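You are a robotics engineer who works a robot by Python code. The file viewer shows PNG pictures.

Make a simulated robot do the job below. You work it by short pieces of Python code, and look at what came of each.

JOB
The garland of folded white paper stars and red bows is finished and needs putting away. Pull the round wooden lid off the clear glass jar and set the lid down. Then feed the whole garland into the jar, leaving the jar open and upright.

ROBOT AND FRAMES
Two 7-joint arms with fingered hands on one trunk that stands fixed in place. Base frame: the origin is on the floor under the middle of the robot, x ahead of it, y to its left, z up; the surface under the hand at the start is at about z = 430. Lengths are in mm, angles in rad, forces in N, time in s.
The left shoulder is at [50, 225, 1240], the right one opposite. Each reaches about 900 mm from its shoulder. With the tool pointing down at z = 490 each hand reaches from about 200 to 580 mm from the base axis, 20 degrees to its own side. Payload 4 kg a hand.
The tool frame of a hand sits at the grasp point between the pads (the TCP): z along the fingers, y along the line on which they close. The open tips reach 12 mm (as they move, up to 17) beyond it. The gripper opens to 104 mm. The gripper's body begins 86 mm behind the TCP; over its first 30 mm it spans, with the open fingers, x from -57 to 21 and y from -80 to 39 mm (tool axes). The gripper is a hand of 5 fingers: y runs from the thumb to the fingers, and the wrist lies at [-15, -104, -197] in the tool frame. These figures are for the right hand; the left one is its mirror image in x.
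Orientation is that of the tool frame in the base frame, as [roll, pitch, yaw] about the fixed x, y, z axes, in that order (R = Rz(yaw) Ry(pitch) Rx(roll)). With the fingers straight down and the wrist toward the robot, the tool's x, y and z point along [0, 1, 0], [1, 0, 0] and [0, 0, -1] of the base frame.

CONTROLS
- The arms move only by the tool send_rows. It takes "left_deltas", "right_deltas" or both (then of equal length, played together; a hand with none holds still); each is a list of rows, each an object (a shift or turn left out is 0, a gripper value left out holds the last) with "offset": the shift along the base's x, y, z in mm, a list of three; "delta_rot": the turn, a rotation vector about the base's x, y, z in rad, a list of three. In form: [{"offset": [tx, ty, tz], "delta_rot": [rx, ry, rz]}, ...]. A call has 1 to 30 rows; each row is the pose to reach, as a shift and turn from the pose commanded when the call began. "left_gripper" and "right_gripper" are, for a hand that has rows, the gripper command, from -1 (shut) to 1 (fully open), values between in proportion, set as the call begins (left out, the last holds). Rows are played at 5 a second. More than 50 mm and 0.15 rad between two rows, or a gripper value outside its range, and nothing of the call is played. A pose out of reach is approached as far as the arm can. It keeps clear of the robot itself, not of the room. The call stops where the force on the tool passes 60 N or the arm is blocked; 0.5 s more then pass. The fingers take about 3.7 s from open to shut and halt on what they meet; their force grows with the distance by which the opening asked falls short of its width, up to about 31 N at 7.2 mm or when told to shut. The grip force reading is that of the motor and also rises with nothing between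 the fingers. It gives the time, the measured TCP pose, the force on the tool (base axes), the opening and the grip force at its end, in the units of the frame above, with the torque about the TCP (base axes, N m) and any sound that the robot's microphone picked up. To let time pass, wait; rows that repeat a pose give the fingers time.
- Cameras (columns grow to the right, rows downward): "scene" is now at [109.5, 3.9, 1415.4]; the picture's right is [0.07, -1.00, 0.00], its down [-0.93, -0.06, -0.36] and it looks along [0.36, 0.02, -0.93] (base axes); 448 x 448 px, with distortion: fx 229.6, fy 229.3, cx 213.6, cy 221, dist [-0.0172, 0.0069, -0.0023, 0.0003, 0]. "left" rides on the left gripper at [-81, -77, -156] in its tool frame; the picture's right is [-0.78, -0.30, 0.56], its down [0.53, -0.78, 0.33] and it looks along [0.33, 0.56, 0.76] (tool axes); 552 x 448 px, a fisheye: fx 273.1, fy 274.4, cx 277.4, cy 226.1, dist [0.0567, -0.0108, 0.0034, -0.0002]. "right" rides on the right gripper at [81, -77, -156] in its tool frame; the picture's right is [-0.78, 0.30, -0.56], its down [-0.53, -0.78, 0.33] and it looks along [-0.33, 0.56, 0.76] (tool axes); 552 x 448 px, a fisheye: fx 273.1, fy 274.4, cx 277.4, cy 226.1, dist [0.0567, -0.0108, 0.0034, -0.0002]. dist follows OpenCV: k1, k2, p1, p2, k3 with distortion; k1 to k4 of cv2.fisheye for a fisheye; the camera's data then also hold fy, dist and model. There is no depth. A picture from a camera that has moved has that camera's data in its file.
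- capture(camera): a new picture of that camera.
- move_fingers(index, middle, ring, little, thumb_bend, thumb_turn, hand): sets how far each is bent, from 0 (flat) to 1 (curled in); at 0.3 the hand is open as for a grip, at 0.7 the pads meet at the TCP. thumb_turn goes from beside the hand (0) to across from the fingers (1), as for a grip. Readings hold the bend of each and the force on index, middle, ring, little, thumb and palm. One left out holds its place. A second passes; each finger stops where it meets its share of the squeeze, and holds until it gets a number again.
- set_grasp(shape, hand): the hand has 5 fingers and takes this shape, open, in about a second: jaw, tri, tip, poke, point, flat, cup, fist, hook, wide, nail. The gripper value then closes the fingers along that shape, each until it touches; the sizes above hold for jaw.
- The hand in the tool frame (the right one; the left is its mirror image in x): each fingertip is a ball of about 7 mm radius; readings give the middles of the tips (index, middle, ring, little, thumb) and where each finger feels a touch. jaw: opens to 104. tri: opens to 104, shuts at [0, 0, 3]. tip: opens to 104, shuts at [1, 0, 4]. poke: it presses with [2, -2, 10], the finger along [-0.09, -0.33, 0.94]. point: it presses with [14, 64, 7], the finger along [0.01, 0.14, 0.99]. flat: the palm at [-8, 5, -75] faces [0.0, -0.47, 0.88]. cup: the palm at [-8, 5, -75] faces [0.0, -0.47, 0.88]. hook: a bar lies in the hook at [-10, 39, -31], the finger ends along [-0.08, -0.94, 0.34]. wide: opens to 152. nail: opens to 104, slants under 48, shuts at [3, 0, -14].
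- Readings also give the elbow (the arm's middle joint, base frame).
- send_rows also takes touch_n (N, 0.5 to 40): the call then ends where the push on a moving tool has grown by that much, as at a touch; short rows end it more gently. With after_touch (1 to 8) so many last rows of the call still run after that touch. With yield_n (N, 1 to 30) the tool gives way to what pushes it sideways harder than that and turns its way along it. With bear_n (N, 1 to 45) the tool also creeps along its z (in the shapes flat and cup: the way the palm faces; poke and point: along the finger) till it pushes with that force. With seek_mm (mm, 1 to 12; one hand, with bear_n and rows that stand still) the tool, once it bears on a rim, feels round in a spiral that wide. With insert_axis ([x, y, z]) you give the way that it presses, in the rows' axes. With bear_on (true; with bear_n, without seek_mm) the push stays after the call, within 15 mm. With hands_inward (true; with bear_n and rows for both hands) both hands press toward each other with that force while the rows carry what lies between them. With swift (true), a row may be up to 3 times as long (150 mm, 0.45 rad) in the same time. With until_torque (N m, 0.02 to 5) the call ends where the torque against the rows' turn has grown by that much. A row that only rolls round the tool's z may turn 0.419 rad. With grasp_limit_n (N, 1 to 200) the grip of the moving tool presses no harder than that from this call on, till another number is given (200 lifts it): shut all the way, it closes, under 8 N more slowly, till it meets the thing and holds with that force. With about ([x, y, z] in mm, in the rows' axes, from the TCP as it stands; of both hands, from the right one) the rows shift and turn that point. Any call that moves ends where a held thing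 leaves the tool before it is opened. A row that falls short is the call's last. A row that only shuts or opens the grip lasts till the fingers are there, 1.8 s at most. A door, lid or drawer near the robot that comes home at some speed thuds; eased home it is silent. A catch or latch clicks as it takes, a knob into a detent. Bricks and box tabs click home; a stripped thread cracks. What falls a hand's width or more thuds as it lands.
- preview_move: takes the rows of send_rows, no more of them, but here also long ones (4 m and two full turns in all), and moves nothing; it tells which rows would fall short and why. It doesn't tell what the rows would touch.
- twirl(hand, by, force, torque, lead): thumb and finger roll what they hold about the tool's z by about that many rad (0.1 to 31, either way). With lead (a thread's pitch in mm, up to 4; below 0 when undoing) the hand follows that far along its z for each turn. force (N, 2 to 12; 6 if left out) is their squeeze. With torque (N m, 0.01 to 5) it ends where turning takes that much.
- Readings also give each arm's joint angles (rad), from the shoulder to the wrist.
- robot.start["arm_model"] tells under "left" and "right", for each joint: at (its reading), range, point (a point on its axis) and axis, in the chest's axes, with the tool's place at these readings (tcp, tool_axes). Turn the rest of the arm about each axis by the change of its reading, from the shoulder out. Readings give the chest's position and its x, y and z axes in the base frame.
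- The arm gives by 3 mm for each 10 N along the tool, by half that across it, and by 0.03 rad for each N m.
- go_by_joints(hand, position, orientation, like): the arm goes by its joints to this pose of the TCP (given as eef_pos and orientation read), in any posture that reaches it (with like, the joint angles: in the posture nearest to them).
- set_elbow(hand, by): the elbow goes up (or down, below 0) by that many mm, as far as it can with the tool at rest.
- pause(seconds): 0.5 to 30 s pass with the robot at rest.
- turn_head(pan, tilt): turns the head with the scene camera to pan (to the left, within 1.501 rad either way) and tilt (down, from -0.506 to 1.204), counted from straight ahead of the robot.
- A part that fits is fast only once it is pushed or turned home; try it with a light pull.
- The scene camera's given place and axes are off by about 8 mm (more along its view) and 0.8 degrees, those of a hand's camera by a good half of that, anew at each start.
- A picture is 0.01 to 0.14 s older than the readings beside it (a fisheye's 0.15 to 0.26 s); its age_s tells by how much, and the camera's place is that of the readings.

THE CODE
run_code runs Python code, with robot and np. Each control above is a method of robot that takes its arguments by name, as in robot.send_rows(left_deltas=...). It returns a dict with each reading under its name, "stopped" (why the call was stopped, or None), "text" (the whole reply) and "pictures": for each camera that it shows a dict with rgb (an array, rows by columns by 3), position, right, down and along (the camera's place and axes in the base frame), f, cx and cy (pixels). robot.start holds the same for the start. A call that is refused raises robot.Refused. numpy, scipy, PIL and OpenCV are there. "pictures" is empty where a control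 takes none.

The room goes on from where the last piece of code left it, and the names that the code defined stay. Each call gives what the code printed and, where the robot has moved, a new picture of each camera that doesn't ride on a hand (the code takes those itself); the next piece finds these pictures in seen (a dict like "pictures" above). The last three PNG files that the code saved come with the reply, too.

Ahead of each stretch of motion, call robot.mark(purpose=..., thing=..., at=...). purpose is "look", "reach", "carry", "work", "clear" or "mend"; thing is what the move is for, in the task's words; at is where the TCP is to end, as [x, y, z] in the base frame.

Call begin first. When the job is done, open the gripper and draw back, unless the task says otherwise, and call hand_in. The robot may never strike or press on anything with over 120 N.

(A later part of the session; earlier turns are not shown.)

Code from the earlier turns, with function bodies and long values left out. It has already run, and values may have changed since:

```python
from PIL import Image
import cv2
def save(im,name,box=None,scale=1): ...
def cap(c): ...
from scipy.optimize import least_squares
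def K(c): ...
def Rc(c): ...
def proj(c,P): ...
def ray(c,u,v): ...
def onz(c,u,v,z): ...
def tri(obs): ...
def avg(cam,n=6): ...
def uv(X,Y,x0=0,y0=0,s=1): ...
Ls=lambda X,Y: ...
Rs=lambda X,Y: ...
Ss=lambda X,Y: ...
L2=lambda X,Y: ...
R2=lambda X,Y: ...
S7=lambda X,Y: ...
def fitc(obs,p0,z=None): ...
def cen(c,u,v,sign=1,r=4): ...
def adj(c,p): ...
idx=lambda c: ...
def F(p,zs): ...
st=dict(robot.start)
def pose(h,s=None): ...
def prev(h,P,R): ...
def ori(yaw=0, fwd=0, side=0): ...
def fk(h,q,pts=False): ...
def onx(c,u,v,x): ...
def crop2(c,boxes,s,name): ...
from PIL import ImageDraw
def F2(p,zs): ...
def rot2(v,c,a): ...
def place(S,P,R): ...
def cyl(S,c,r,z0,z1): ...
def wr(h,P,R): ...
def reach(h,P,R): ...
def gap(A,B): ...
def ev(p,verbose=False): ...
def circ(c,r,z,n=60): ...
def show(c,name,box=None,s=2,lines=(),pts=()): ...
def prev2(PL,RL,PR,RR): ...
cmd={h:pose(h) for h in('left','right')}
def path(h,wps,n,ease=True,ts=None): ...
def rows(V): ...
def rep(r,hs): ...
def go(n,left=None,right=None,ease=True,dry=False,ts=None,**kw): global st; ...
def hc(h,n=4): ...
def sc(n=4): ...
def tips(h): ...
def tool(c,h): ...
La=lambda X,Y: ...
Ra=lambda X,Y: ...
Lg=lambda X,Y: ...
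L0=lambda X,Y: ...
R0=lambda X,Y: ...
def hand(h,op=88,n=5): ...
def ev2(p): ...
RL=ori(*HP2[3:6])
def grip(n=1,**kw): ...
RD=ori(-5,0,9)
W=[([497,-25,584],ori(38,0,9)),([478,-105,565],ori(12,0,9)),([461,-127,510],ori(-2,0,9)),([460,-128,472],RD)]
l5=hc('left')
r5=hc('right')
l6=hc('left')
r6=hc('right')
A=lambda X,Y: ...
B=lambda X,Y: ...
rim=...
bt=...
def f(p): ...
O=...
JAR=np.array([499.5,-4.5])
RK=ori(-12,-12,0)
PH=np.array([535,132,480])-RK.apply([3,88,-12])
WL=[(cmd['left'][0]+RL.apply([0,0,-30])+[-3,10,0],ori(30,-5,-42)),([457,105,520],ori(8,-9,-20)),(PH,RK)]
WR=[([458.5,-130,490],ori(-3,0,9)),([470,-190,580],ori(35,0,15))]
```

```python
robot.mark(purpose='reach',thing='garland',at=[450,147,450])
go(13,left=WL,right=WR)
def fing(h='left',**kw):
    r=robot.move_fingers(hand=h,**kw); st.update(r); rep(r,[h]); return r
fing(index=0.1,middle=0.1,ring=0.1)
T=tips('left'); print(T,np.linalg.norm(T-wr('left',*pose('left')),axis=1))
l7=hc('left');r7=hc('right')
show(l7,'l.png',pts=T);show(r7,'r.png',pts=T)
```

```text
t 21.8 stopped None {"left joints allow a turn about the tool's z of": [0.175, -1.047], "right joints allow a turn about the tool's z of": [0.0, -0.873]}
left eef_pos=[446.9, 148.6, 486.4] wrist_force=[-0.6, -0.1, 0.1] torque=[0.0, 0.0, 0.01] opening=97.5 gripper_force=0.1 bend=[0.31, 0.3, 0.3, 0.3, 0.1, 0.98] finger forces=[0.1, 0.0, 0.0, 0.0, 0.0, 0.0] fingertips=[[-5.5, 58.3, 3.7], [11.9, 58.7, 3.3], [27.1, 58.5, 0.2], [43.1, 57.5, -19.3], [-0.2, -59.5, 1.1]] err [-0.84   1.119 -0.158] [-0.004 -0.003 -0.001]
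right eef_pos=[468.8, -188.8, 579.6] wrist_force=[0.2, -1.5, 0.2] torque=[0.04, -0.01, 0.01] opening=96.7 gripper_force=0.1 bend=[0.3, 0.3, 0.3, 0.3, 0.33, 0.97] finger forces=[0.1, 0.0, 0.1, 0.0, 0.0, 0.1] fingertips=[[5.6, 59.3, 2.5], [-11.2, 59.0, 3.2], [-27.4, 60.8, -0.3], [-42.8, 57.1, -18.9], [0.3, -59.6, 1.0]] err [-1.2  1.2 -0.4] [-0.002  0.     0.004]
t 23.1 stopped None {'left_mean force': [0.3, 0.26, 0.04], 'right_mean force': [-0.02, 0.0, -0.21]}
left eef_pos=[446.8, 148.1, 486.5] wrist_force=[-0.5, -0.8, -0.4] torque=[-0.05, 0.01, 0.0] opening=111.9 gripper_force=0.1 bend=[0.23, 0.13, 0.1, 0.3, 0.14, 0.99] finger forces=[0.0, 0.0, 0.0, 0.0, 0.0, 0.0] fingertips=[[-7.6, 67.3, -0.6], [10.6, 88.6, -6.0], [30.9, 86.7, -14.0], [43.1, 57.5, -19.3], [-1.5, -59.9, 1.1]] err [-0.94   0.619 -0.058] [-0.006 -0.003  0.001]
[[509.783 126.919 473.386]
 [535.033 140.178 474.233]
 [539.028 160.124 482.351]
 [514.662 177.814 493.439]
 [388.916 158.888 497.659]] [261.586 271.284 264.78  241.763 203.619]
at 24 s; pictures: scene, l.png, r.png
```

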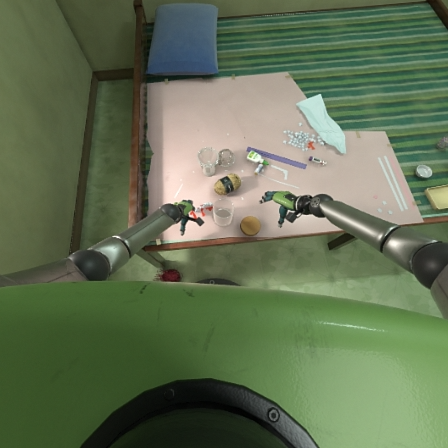

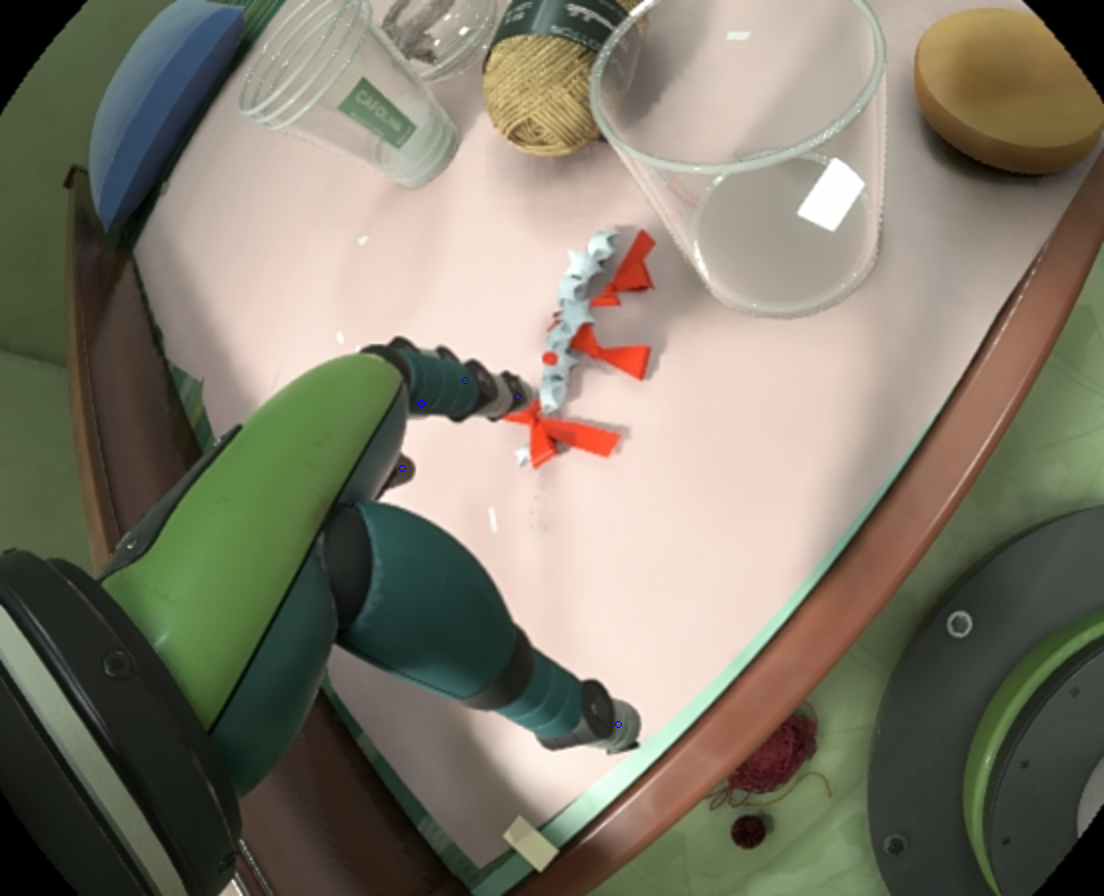

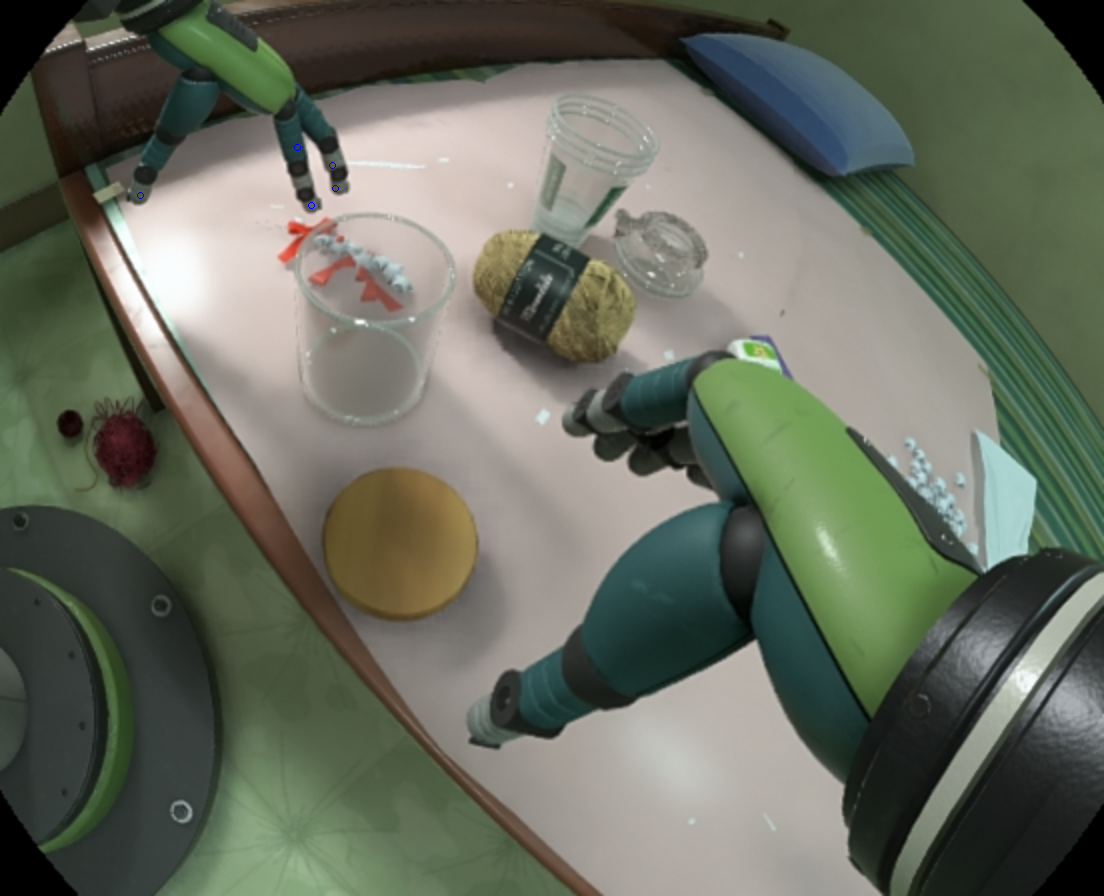

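```python
fing(index=0.11)
T=tips('left'); print(T,np.linalg.norm(T-wr('left',*pose('left')),axis=1))
l8=hc('left')
def ortho(c,z,x0,x1,y0,y1,s,name,pts=()):
    xs=np.arange(x1,x0,-1/s); ys=np.arange(y1,y0,-1/s); X,Y=np.meshgrid(xs,ys,indexing='ij')
    U=proj(c,np.c_[X.ravel(),Y.ravel(),np.full(X.size,z)]).reshape(*X.shape,2).astype(np.float32)
    I=Image.fromarray(np.clip(cv2.remap(c['rgb'].astype(np.float32),U[...,0],U[...,1],cv2.INTER_CUBIC),0,255).astype(np.uint8)); D=ImageDraw.Draw(I)
    for x in range(int(np.ceil(x0/20))*20,x1,20):
        D.text((2,(x1-x)*s),str(x),fill='blue')
        for y in range(int(np.ceil(y0/20))*20,y1,20):
            a,b=(y1-y)*s,(x1-x)*s; D.line([a-3,b,a+3,b],fill='blue');D.line([a,b-3,a,b+3],fill='blue');D.text((a,2),str(y),fill='blue')
    for P in pts:
        a,b=(y1-P[1])*s,(x1-P[0])*s; D.ellipse([a-7*s,b-7*s,a+7*s,b+7*s],outline='green')
    I.save(name)
ortho(l8,436,460,590,20,180,6,'o.png',T)
show(l8,'l.png',(235,105,345,245),7)
```

```text
t 26.7 stopped None {'left_mean force': [0.04, 0.06, -0.15], 'right_mean force': [-0.07, -0.28, 0.19]}
left eef_pos=[446.9, 148.2, 486.6] wrist_force=[0.3, -0.3, -0.4] torque=[-0.02, 0.0, 0.04] opening=130.5 gripper_force=0.1 bend=[0.1, 0.1, 0.1, 0.3, 0.33, 1.0] finger forces=[0.1, 0.0, 0.0, 0.0, 0.0, 0.0] fingertips=[[-9.8, 85.3, -11.5], [10.1, 91.2, -7.4], [30.9, 87.0, -13.0], [43.1, 57.5, -19.3], [-1.5, -59.9, 1.1]] err [-0.84   0.719  0.042] [-0.006 -0.003  0.001]
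[[528.849 120.787 480.493]
 [537.8   139.206 475.176]
 [539.214 160.2   481.411]
 [514.762 177.914 493.539]
 [389.016 158.988 497.759]] [266.195 272.168 265.687 241.763 203.619]
at 27 s; pictures: scene, o.png, l.png
```

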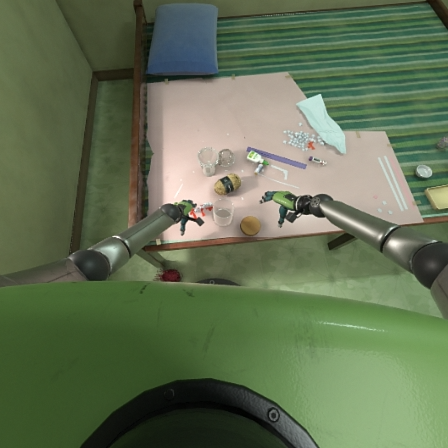

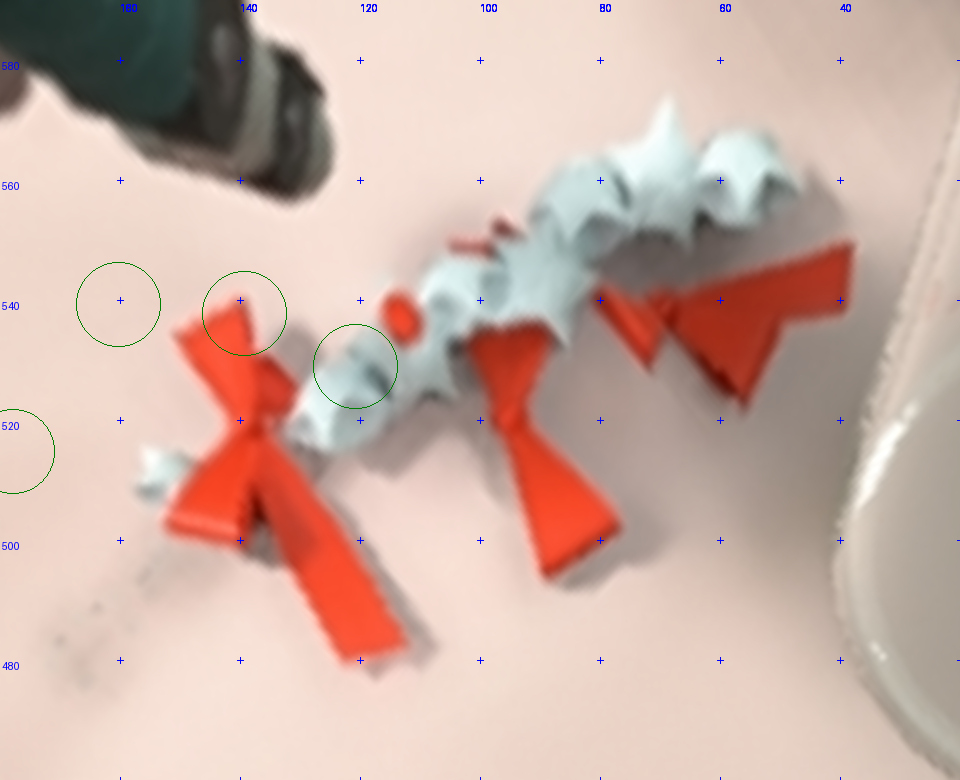

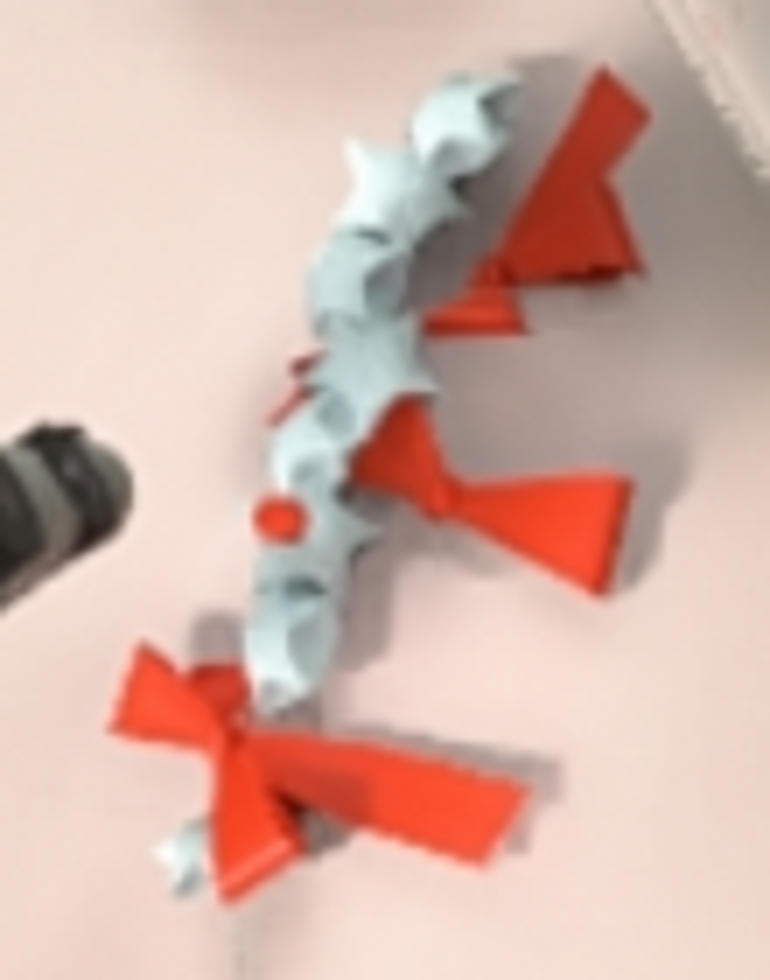

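```python
RK=ori(-11,-14,0); mt=np.array([10.3,91,-7.4])
tcp=lambda P:np.array(P,float)-RK.apply(mt)
print(reach('left',tcp([532.5,119.5,439]),RK))
go(3,left=[(tcp([533,119.5,460]),RK)])
r=go(7,left=[(tcp([532.5,119.5,439]),RK)],ease=False,touch_n=1.5)
T=tips('left'); print(T)
l9=hc('left');r9=hc('right')
show(l9,'l.png',(180,60,380,260),5,pts=T);show(r9,'r.png',(110,60,230,170),8,pts=T)
```

```text
669.0156112698585
t 30.1 stopped None {"left joints allow a turn about the tool's z of": [0.175, -0.873]}
left eef_pos=[443.2, 127.1, 476.3] wrist_force=[0.6, 0.4, -0.1] torque=[0.01, 0.0, -0.01] opening=130.1 gripper_force=0.1 bend=[0.1, 0.1, 0.1, 0.3, 0.33, 1.0] finger forces=[0.0, 0.0, 0.0, 0.0, 0.0, 0.1] fingertips=[[-9.8, 83.6, -11.7], [10.1, 91.2, -7.4], [30.9, 87.0, -13.0], [43.1, 57.5, -19.3], [-1.5, -59.9, 1.1]] err [0.597 0.521 1.465] [-0.004 -0.004 -0.004]
t 32.4 stopped stopped in row 7 (left hand): the force on the tool changed by as much as was asked; the commanded pose now lies on the row's line, as far along as the tool got {"left joints allow a turn about the tool's z of": [0.0, -0.698], 'stopped in row 7 (left hand)': "the force on the tool changed by as much as was asked; the commanded pose now lies on the row's line, as far along as the tool got"}
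left eef_pos=[441.2, 127.8, 456.7] wrist_force=[0.3, 0.3, -0.4] torque=[-0.03, 0.02, 0.02] opening=130.7 gripper_force=0.7 bend=[0.1, 0.1, 0.1, 0.3, 0.33, 1.0] finger forces=[0.1, 0.0, 0.0, 0.0, 0.1, 0.0] fingertips=[[-9.9, 85.1, -12.2], [11.0, 92.3, -7.1], [30.9, 87.0, -13.0], [43.1, 57.5, -19.3], [-1.5, -59.9, 1.1]] err [0. 0. 0.] [0. 0. 0.]
[[523.198 101.418 448.386]
 [532.934 120.774 441.661]
 [533.133 141.044 448.59 ]
 [508.871 158.333 461.674]
 [383.583 137.739 469.851]]
at 33 s; pictures: scene, l.png, r.png
```

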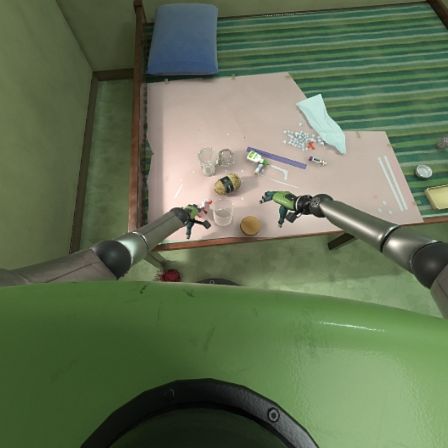

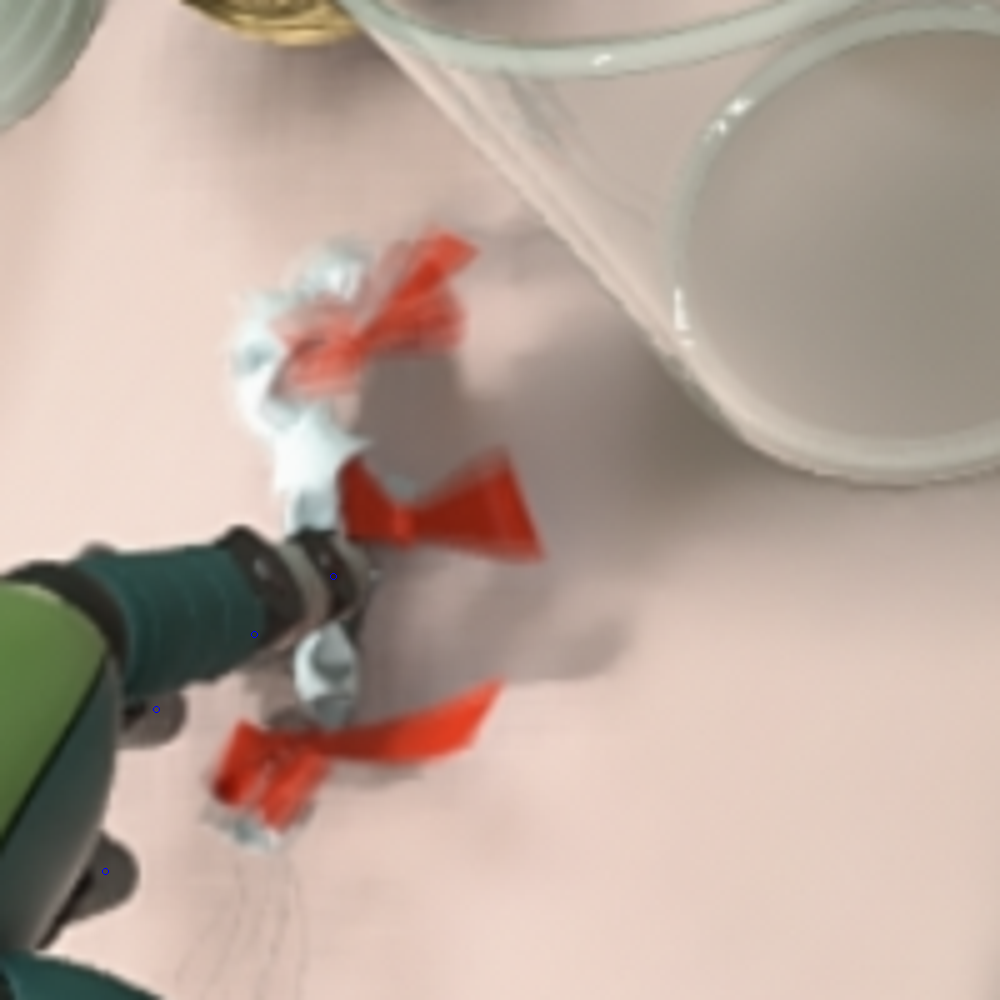

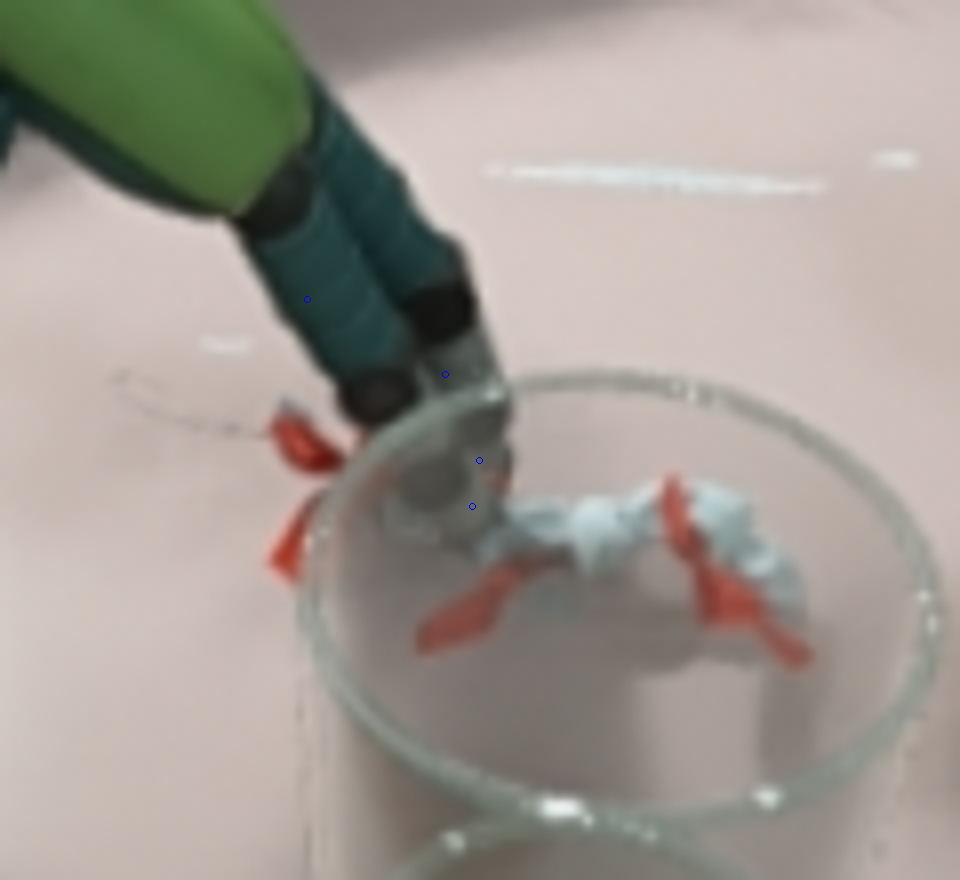

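```python
l9=hc('left',2);r9=hc('right',2)
show(l9,'l.png',(180,80,380,280),5,pts=T);show(r9,'r.png',(110,60,230,170),8,pts=T)
ortho(l9,436,460,590,20,210,5,'o.png',T)
r=robot.capture(camera='left'); print(r['text'])
```

```text
taken
at 36 s; pictures: l.png, r.png, o.png
```

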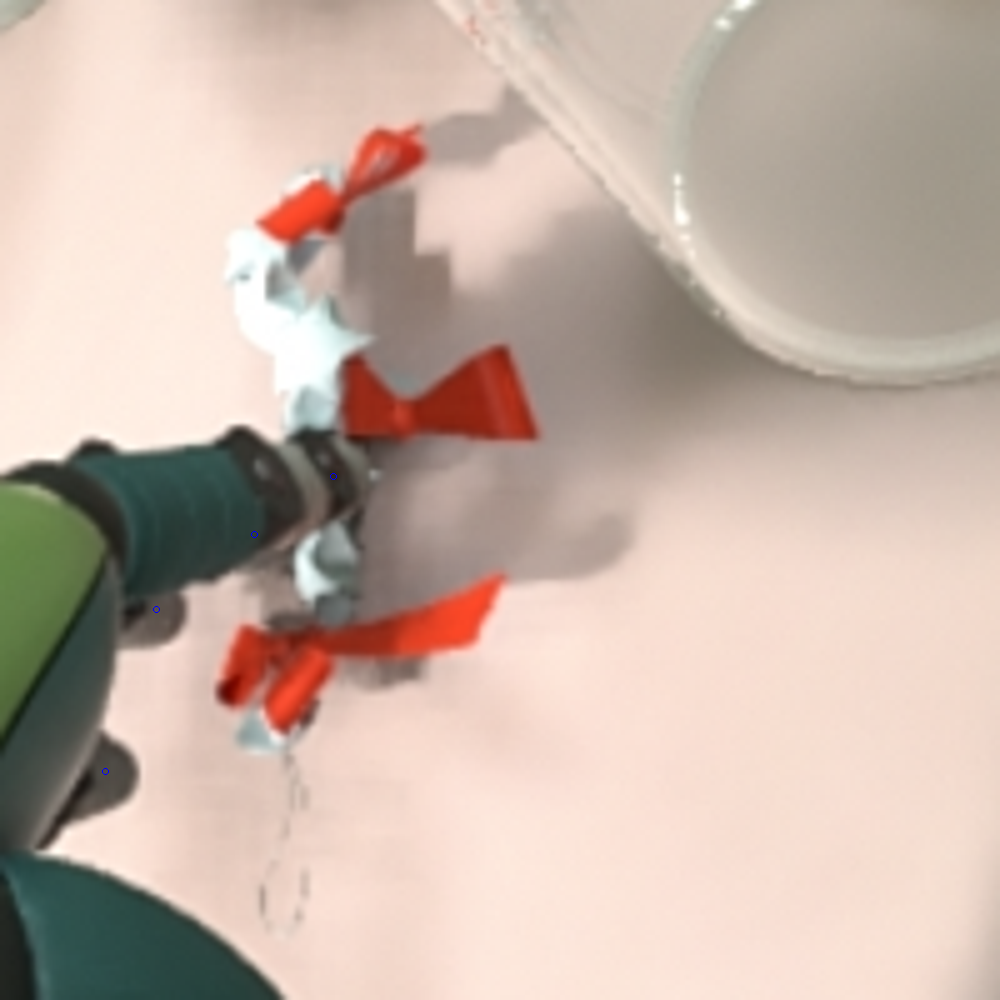

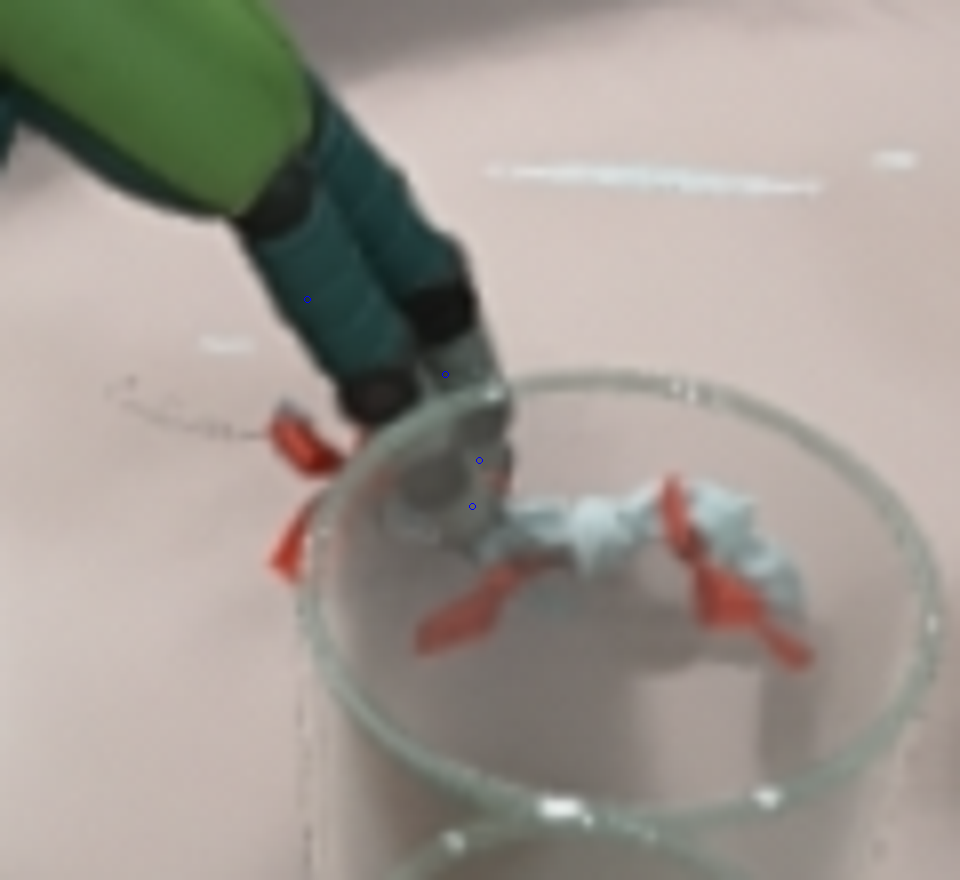

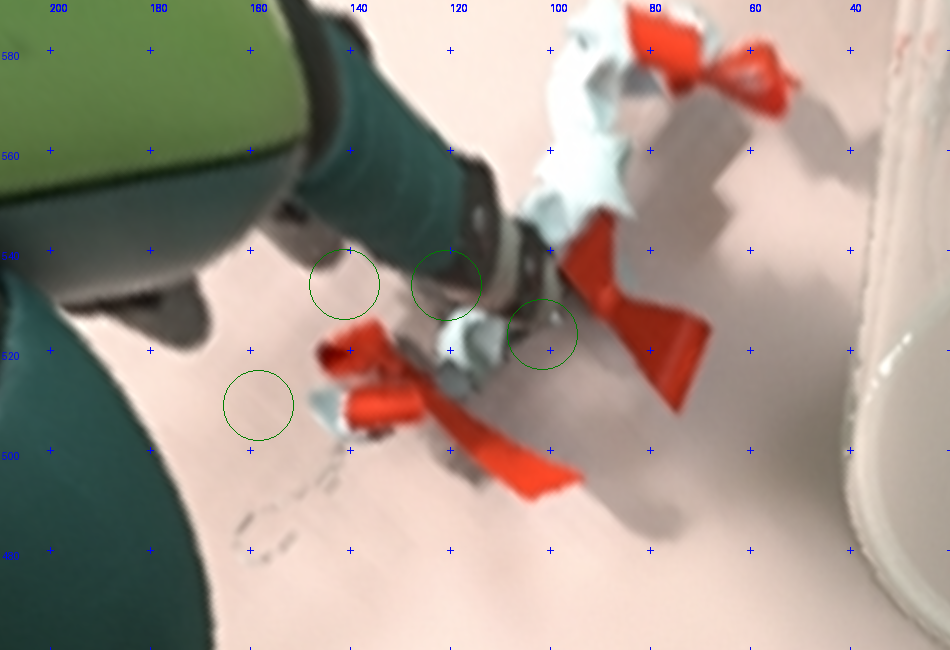

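```python
A=lambda X,Y:(l9,*uv(X,Y,180,80,5));B=lambda X,Y:(r9,*uv(X,Y,110,60,8))
for n,a,b in[('k3',(345,197),(700,570)),('tail3',(420,130),(800,660)),('k2',(402,415),(505,578)),('t2',(520,392),(425,640)),('t1',(490,605),(283,570)),('s3',(320,345),(595,530)),('s4',(312,410),(535,520)),('end',(255,730),(290,408)),('s0',(315,185),(775,580)),('s1',(258,262),(720,510)),('s6',(325,565),(410,520)),('loop',(283,935),(115,385))]:
    print(n,tri([A(*a),B(*b)]))
```

```text
k3 (array([557.029,  67.417, 452.385]), [array([1.5, 0.6]), array([ 0.5, -0.7])])
tail3 (array([572.351,  50.705, 436.38 ]), [array([-0.2, -0.1]), array([-0.1,  0.1])])
k2 (array([525.111,  87.204, 442.108]), [array([0.8, 0.4]), array([ 0.3, -0.4])])
t2 (array([502.085,  69.297, 452.304]), [array([2.9, 1.5]), array([ 1. , -1.3])])
t1 (array([482.227,  93.931, 453.195]), [array([0.9, 0.5]), array([ 0.3, -0.4])])
s3 (array([544.558,  88.856, 447.041]), [array([0.7, 0.3]), array([ 0.2, -0.3])])
s4 (array([535.681,  96.874, 446.531]), [array([1.6, 0.7]), array([ 0.5, -0.8])])
end (array([497.465, 135.397, 454.319]), [array([0., 0.]), array([ 0., -0.])])
s0 (array([577.121,  70.563, 440.405]), [array([1.3, 0.5]), array([ 0.4, -0.7])])
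s1 (array([571.892,  87.813, 444.806]), [array([0.3, 0.1]), array([ 0.1, -0.2])])
s6 (array([516.603, 113.611, 439.148]), [array([2.5, 1.1]), array([ 0.8, -1.2])])
loop (array([465.421, 146.542, 461.739]), [array([0.3, 0.2]), array([ 0.1, -0.1])])
at 36 s; pictures: none, as the robot has not moved
```

```python
robot.mark(purpose='work',thing='garland: draw it nearer, into reach of a pinch',at=[float(x) for x in tcp([435,115,437])])
r=go(6,left=[(tcp([522,116,437.5]),RK),(tcp([503,110,436.5]),RK)])
T=tips('left'); print(T)
import time; time.sleep(0.5)
l10=hc('left',2);r10=hc('right',2)
show(l10,'l.png',(180,80,380,280),5,pts=T);show(r10,'r.png',(90,60,230,170),7,pts=T)
ortho(l10,438,430,590,20,210,5,'o.png',T)
```

```text
t 38.2 stopped None {'left_touch': [[-5.8, 91.1, -13.3], [6.4, 93.9, -11.0], [28.7, 87.3, -7.6], None, None], "left joints allow a turn about the tool's z of": [0.175, -0.698]}
left eef_pos=[413.9, 115.7, 450.7] wrist_force=[0.7, -0.7, 0.2] torque=[-0.05, -0.03, 0.01] opening=135.0 gripper_force=2.4 bend=[0.06, 0.09, 0.09, 0.3, 0.33, 1.0] finger forces=[2.4, 2.2, 0.4, 0.0, 0.0, 0.0] fingertips=[[-9.2, 89.4, -14.7], [10.9, 93.8, -9.6], [31.1, 87.5, -13.9], [43.1, 57.5, -19.3], [-1.5, -59.9, 1.1]] err [ 1.297 -1.379 -0.635] [ 0.003 -0.     0.005]
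[[500.924  89.912 443.286]
 [507.641 109.117 437.332]
 [506.406 129.89  443.091]
 [481.312 146.807 455.631]
 [356.246 125.029 464.134]]
at 39 s; pictures: scene, l.png, r.png, o.png
```

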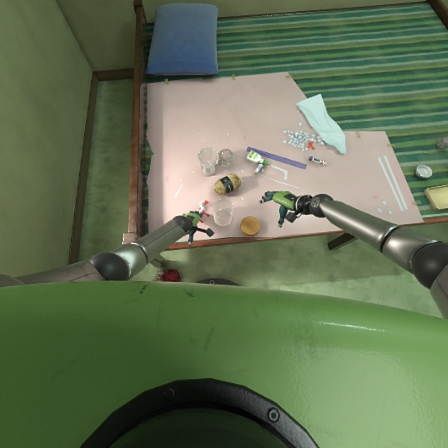

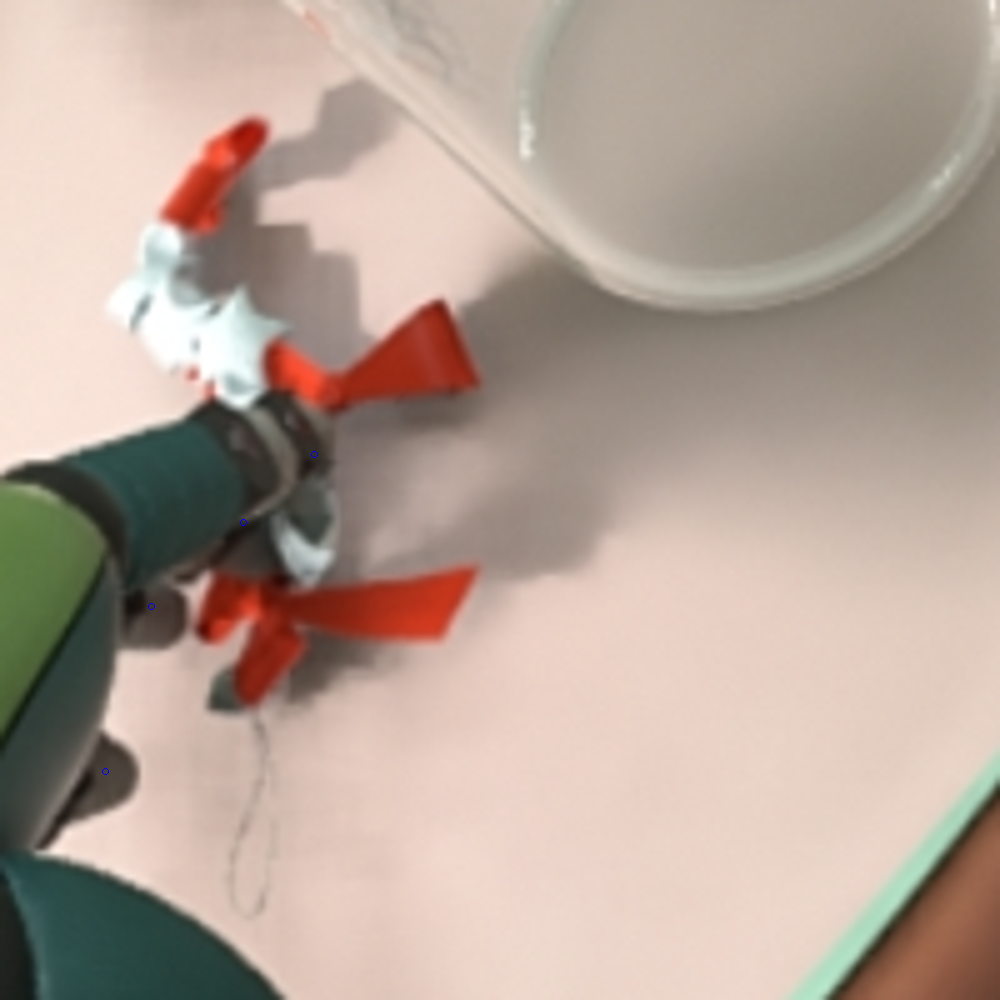

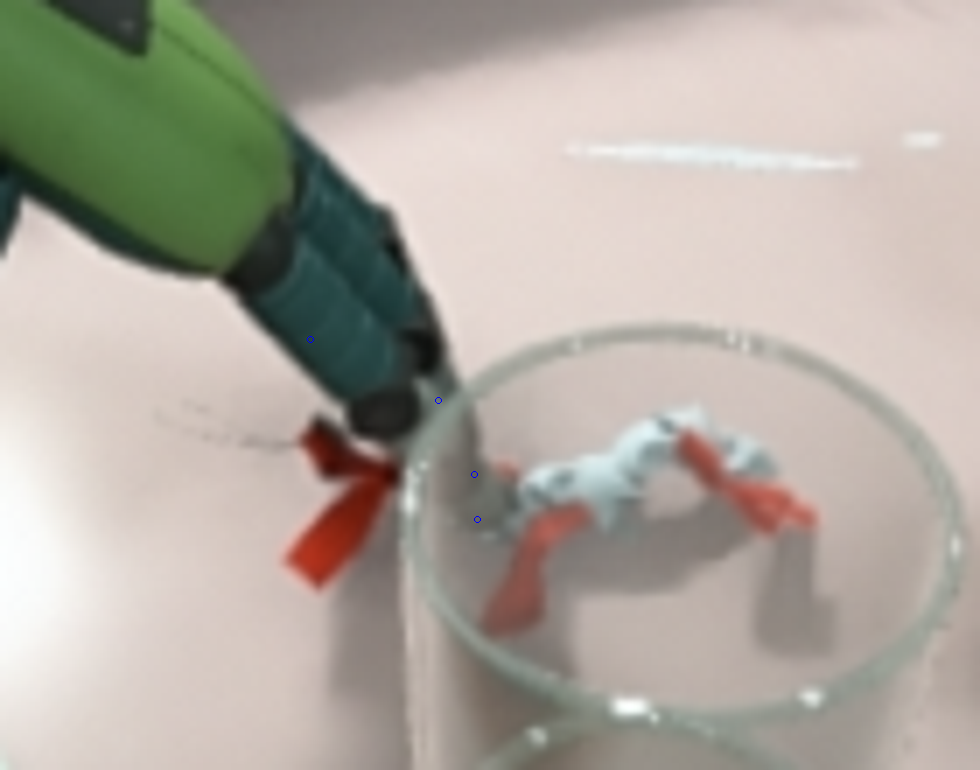

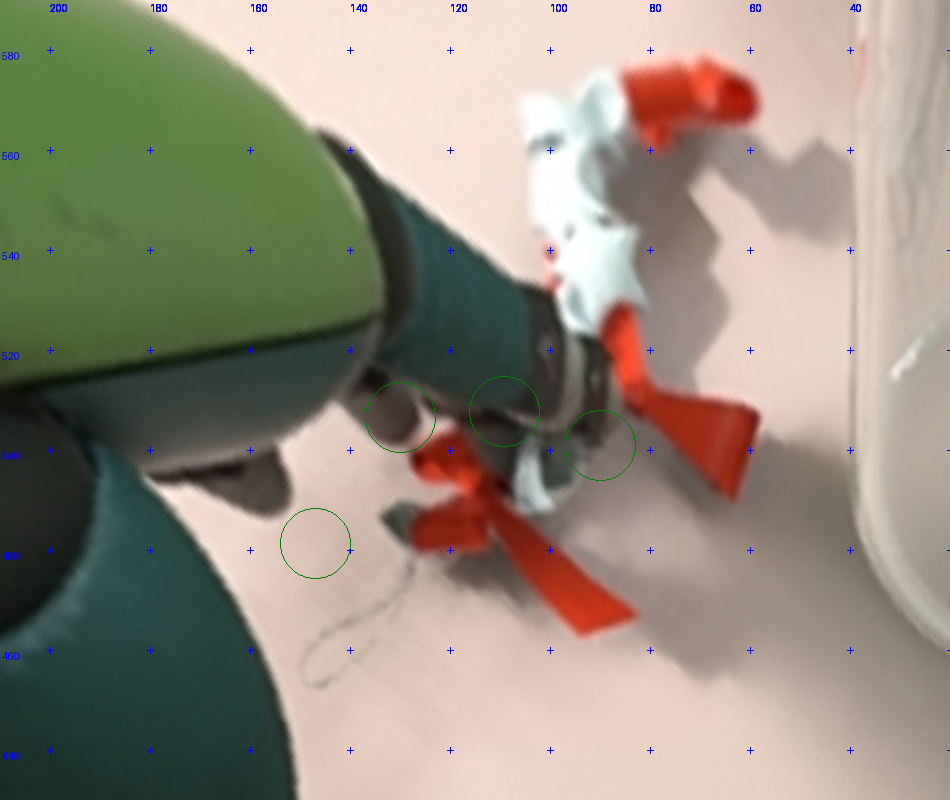

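```python
A=lambda X,Y:(l10,*uv(X,Y,180,80,5));B=lambda X,Y:(r10,*uv(X,Y,90,60,7))
for n,a,b in[('k3',(215,170),(722,482)),('tail3',(258,125),(808,520)),('k2',(335,390),(537,535)),('t2',(460,345),(513,628)),('t1',(460,603),(303,575)),('s3',(235,335),(595,485)),('s4',(240,382),(545,485)),('end',(228,692),(322,425)),('s0',(165,250),(745,458)),('s1',(140,295),(685,425)),('s2',(175,335),(640,445)),('loop',(248,915),(160,410))]:
    print(n,tri([A(*a),B(*b)]))
l11=hc('left',2);r11=hc('right',2)
show(l11,'l.png',(180,80,380,280),5,pts=T);show(r11,'r.png',(90,60,230,170),7,pts=T)
```

```text
k3 (array([548.5  ,  68.345, 457.517]), [array([-0.2, -0. ]), array([-0. ,  0.1])])
tail3 (array([566.518,  60.193, 444.415]), [array([-2.8, -0.8]), array([-0.7,  1.6])])
k2 (array([511.025,  81.902, 440.291]), [array([-1.7, -0.5]), array([-0.4,  0.9])])
t2 (array([497.692,  61.085, 438.598]), [array([-0.1, -0. ]), array([-0. ,  0.1])])
t1 (array([459.884,  85.793, 446.37 ]), [array([0.2, 0.1]), array([ 0.1, -0.1])])
s3 (array([527.111,  86.216, 448.217]), [array([0.4, 0.1]), array([ 0.1, -0.2])])
s4 (array([516.98 ,  89.814, 449.404]), [array([1.3, 0.3]), array([ 0.3, -0.7])])
end (array([476.247, 122.352, 451.733]), [array([-0., -0.]), array([0., 0.])])
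s0 (array([566.288,  89.305, 439.986]), [array([-0.9, -0.2]), array([-0.2,  0.5])])
s1 (array([552.904,  95.705, 449.012]), [array([-0.6, -0.1]), array([-0.1,  0.4])])
s2 (array([542.116,  96.006, 445.919]), [array([-0.6, -0.1]), array([-0.1,  0.3])])
loop (array([444.21 , 137.804, 455.338]), [array([0.7, 0.2]), array([ 0.2, -0.3])])
at 41 s; pictures: l.png, r.png
```

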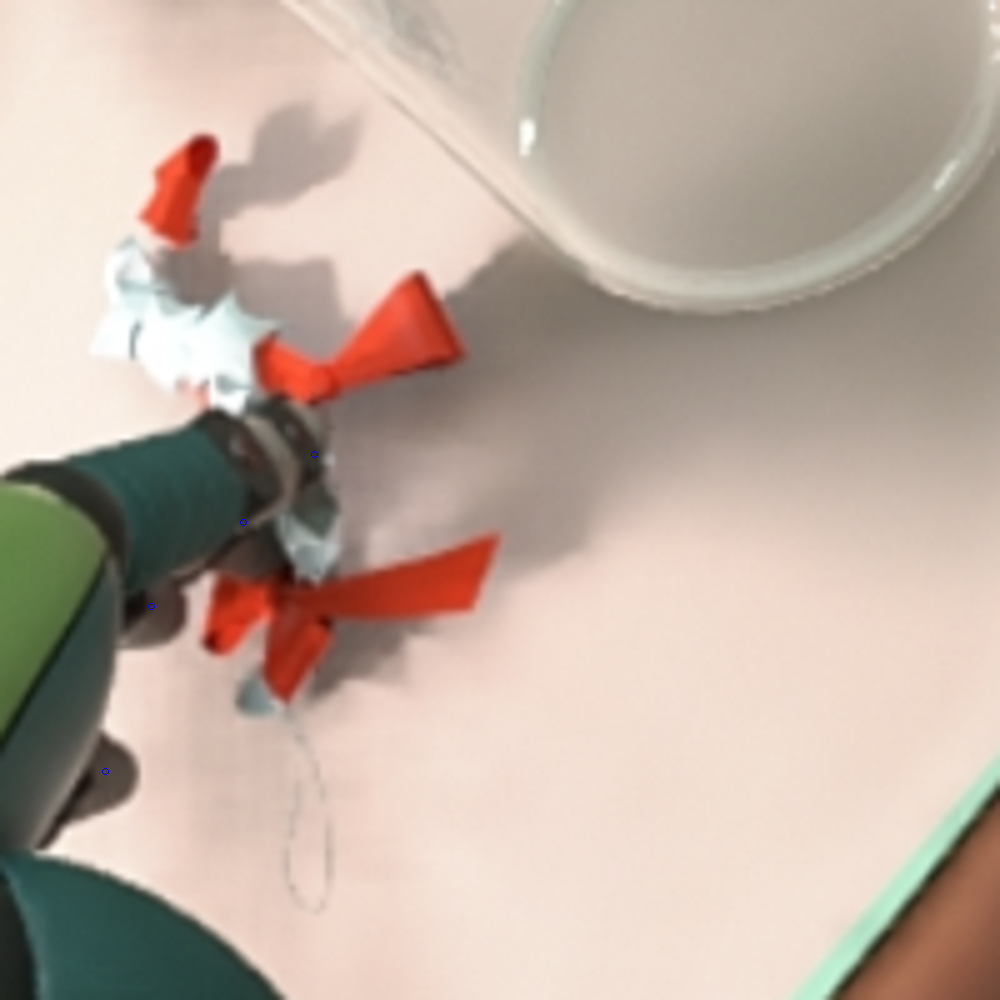

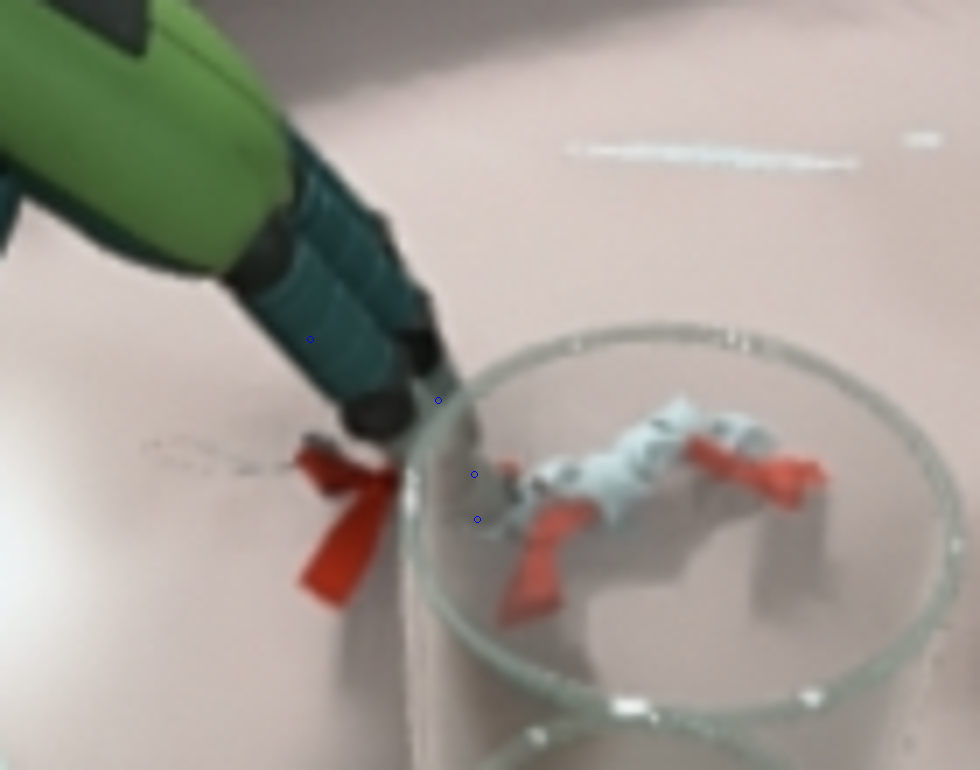

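```python
def tk(P,yaw,f=-14): R=ori(yaw,f,0); return (np.array(P,float)-R.apply(mt),R)
W=[tk([470,118,437.5],-19),tk([440,142,438],-35),tk([428,175,438],-48)]
print([w[0]+w[1].apply([-1.5,-60,1]) for w in W],[reach('left',*w) for w in W])
go(12,left=W,dry=True)
```

```text
[array([325.705, 155.205, 465.88 ]), array([311.549, 217.537, 466.38 ]), array([319.834, 277.496, 466.38 ])] [np.float64(641.3803497769744), np.float64(633.7711797968666), np.float64(641.0881407042094)]
every row is in reach
left fingertips at the last pose, as now bent (base frame): [[422.0, 158.0, 450.0], [431.0, 173.0, 437.0], [442.0, 190.0, 444.0], [433.0, 219.0, 457.0], [321.0, 277.0, 466.0]]
left max step 15.363051008872299 0.0817236971863079
gap [232. 244. 254. 268. 284. 296. 309. 321. 332. 342. 351. 356.] 
jar [[ 60.  67.  75.  85.  97. 110. 123. 134. 145. 154. 162. 168.]
 [107. 107. 107. 107. 107. 107. 107. 107. 107. 107. 107. 107.]]
at 43 s; pictures: scene
```

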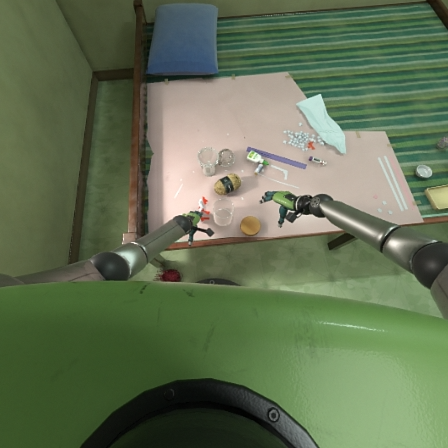

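```python
robot.mark(purpose='work',thing='garland: draw it nearer, into reach of a pinch',at=[float(x) for x in W[-1][0]])
go(12,left=W)
T=tips('left'); print(T); time.sleep(0.5)
l11=hc('left',2);r11=hc('right',2)
show(l11,'l.png',(160,60,400,300),4,pts=T);show(r11,'r.png',(50,50,190,160),7,pts=T)
ortho(l11,438,360,520,70,270,5,'o.png',T)
```

```text
t 46.3 stopped None {'left_touch': [None, [9.7, 93.7, -1.1], None, None, None], "left joints allow a turn about the tool's z of": [0.0, 0.0]}
left eef_pos=[360.8, 233.9, 451.0] wrist_force=[-0.2, 0.2, 1.0] torque=[-0.04, -0.08, 0.0] opening=141.5 gripper_force=0.1 bend=[0.01, 0.1, 0.1, 0.3, 0.32, 1.0] finger forces=[0.0, 0.3, 0.0, 0.1, 0.0, 0.1] fingertips=[[-6.4, 95.4, -21.7], [10.3, 91.4, -6.8], [30.3, 86.8, -12.5], [43.1, 57.5, -19.3], [-1.5, -59.9, 1.1]] err [ 0.734 -1.156 -1.835] [ 0.001 -0.008 -0.   ]
[[421.506 156.925 449.396]
 [429.022 173.678 435.988]
 [441.765 189.344 442.757]
 [433.242 217.798 456.405]
 [320.508 276.273 464.135]]
at 47 s; pictures: scene, l.png, r.png, o.png
```

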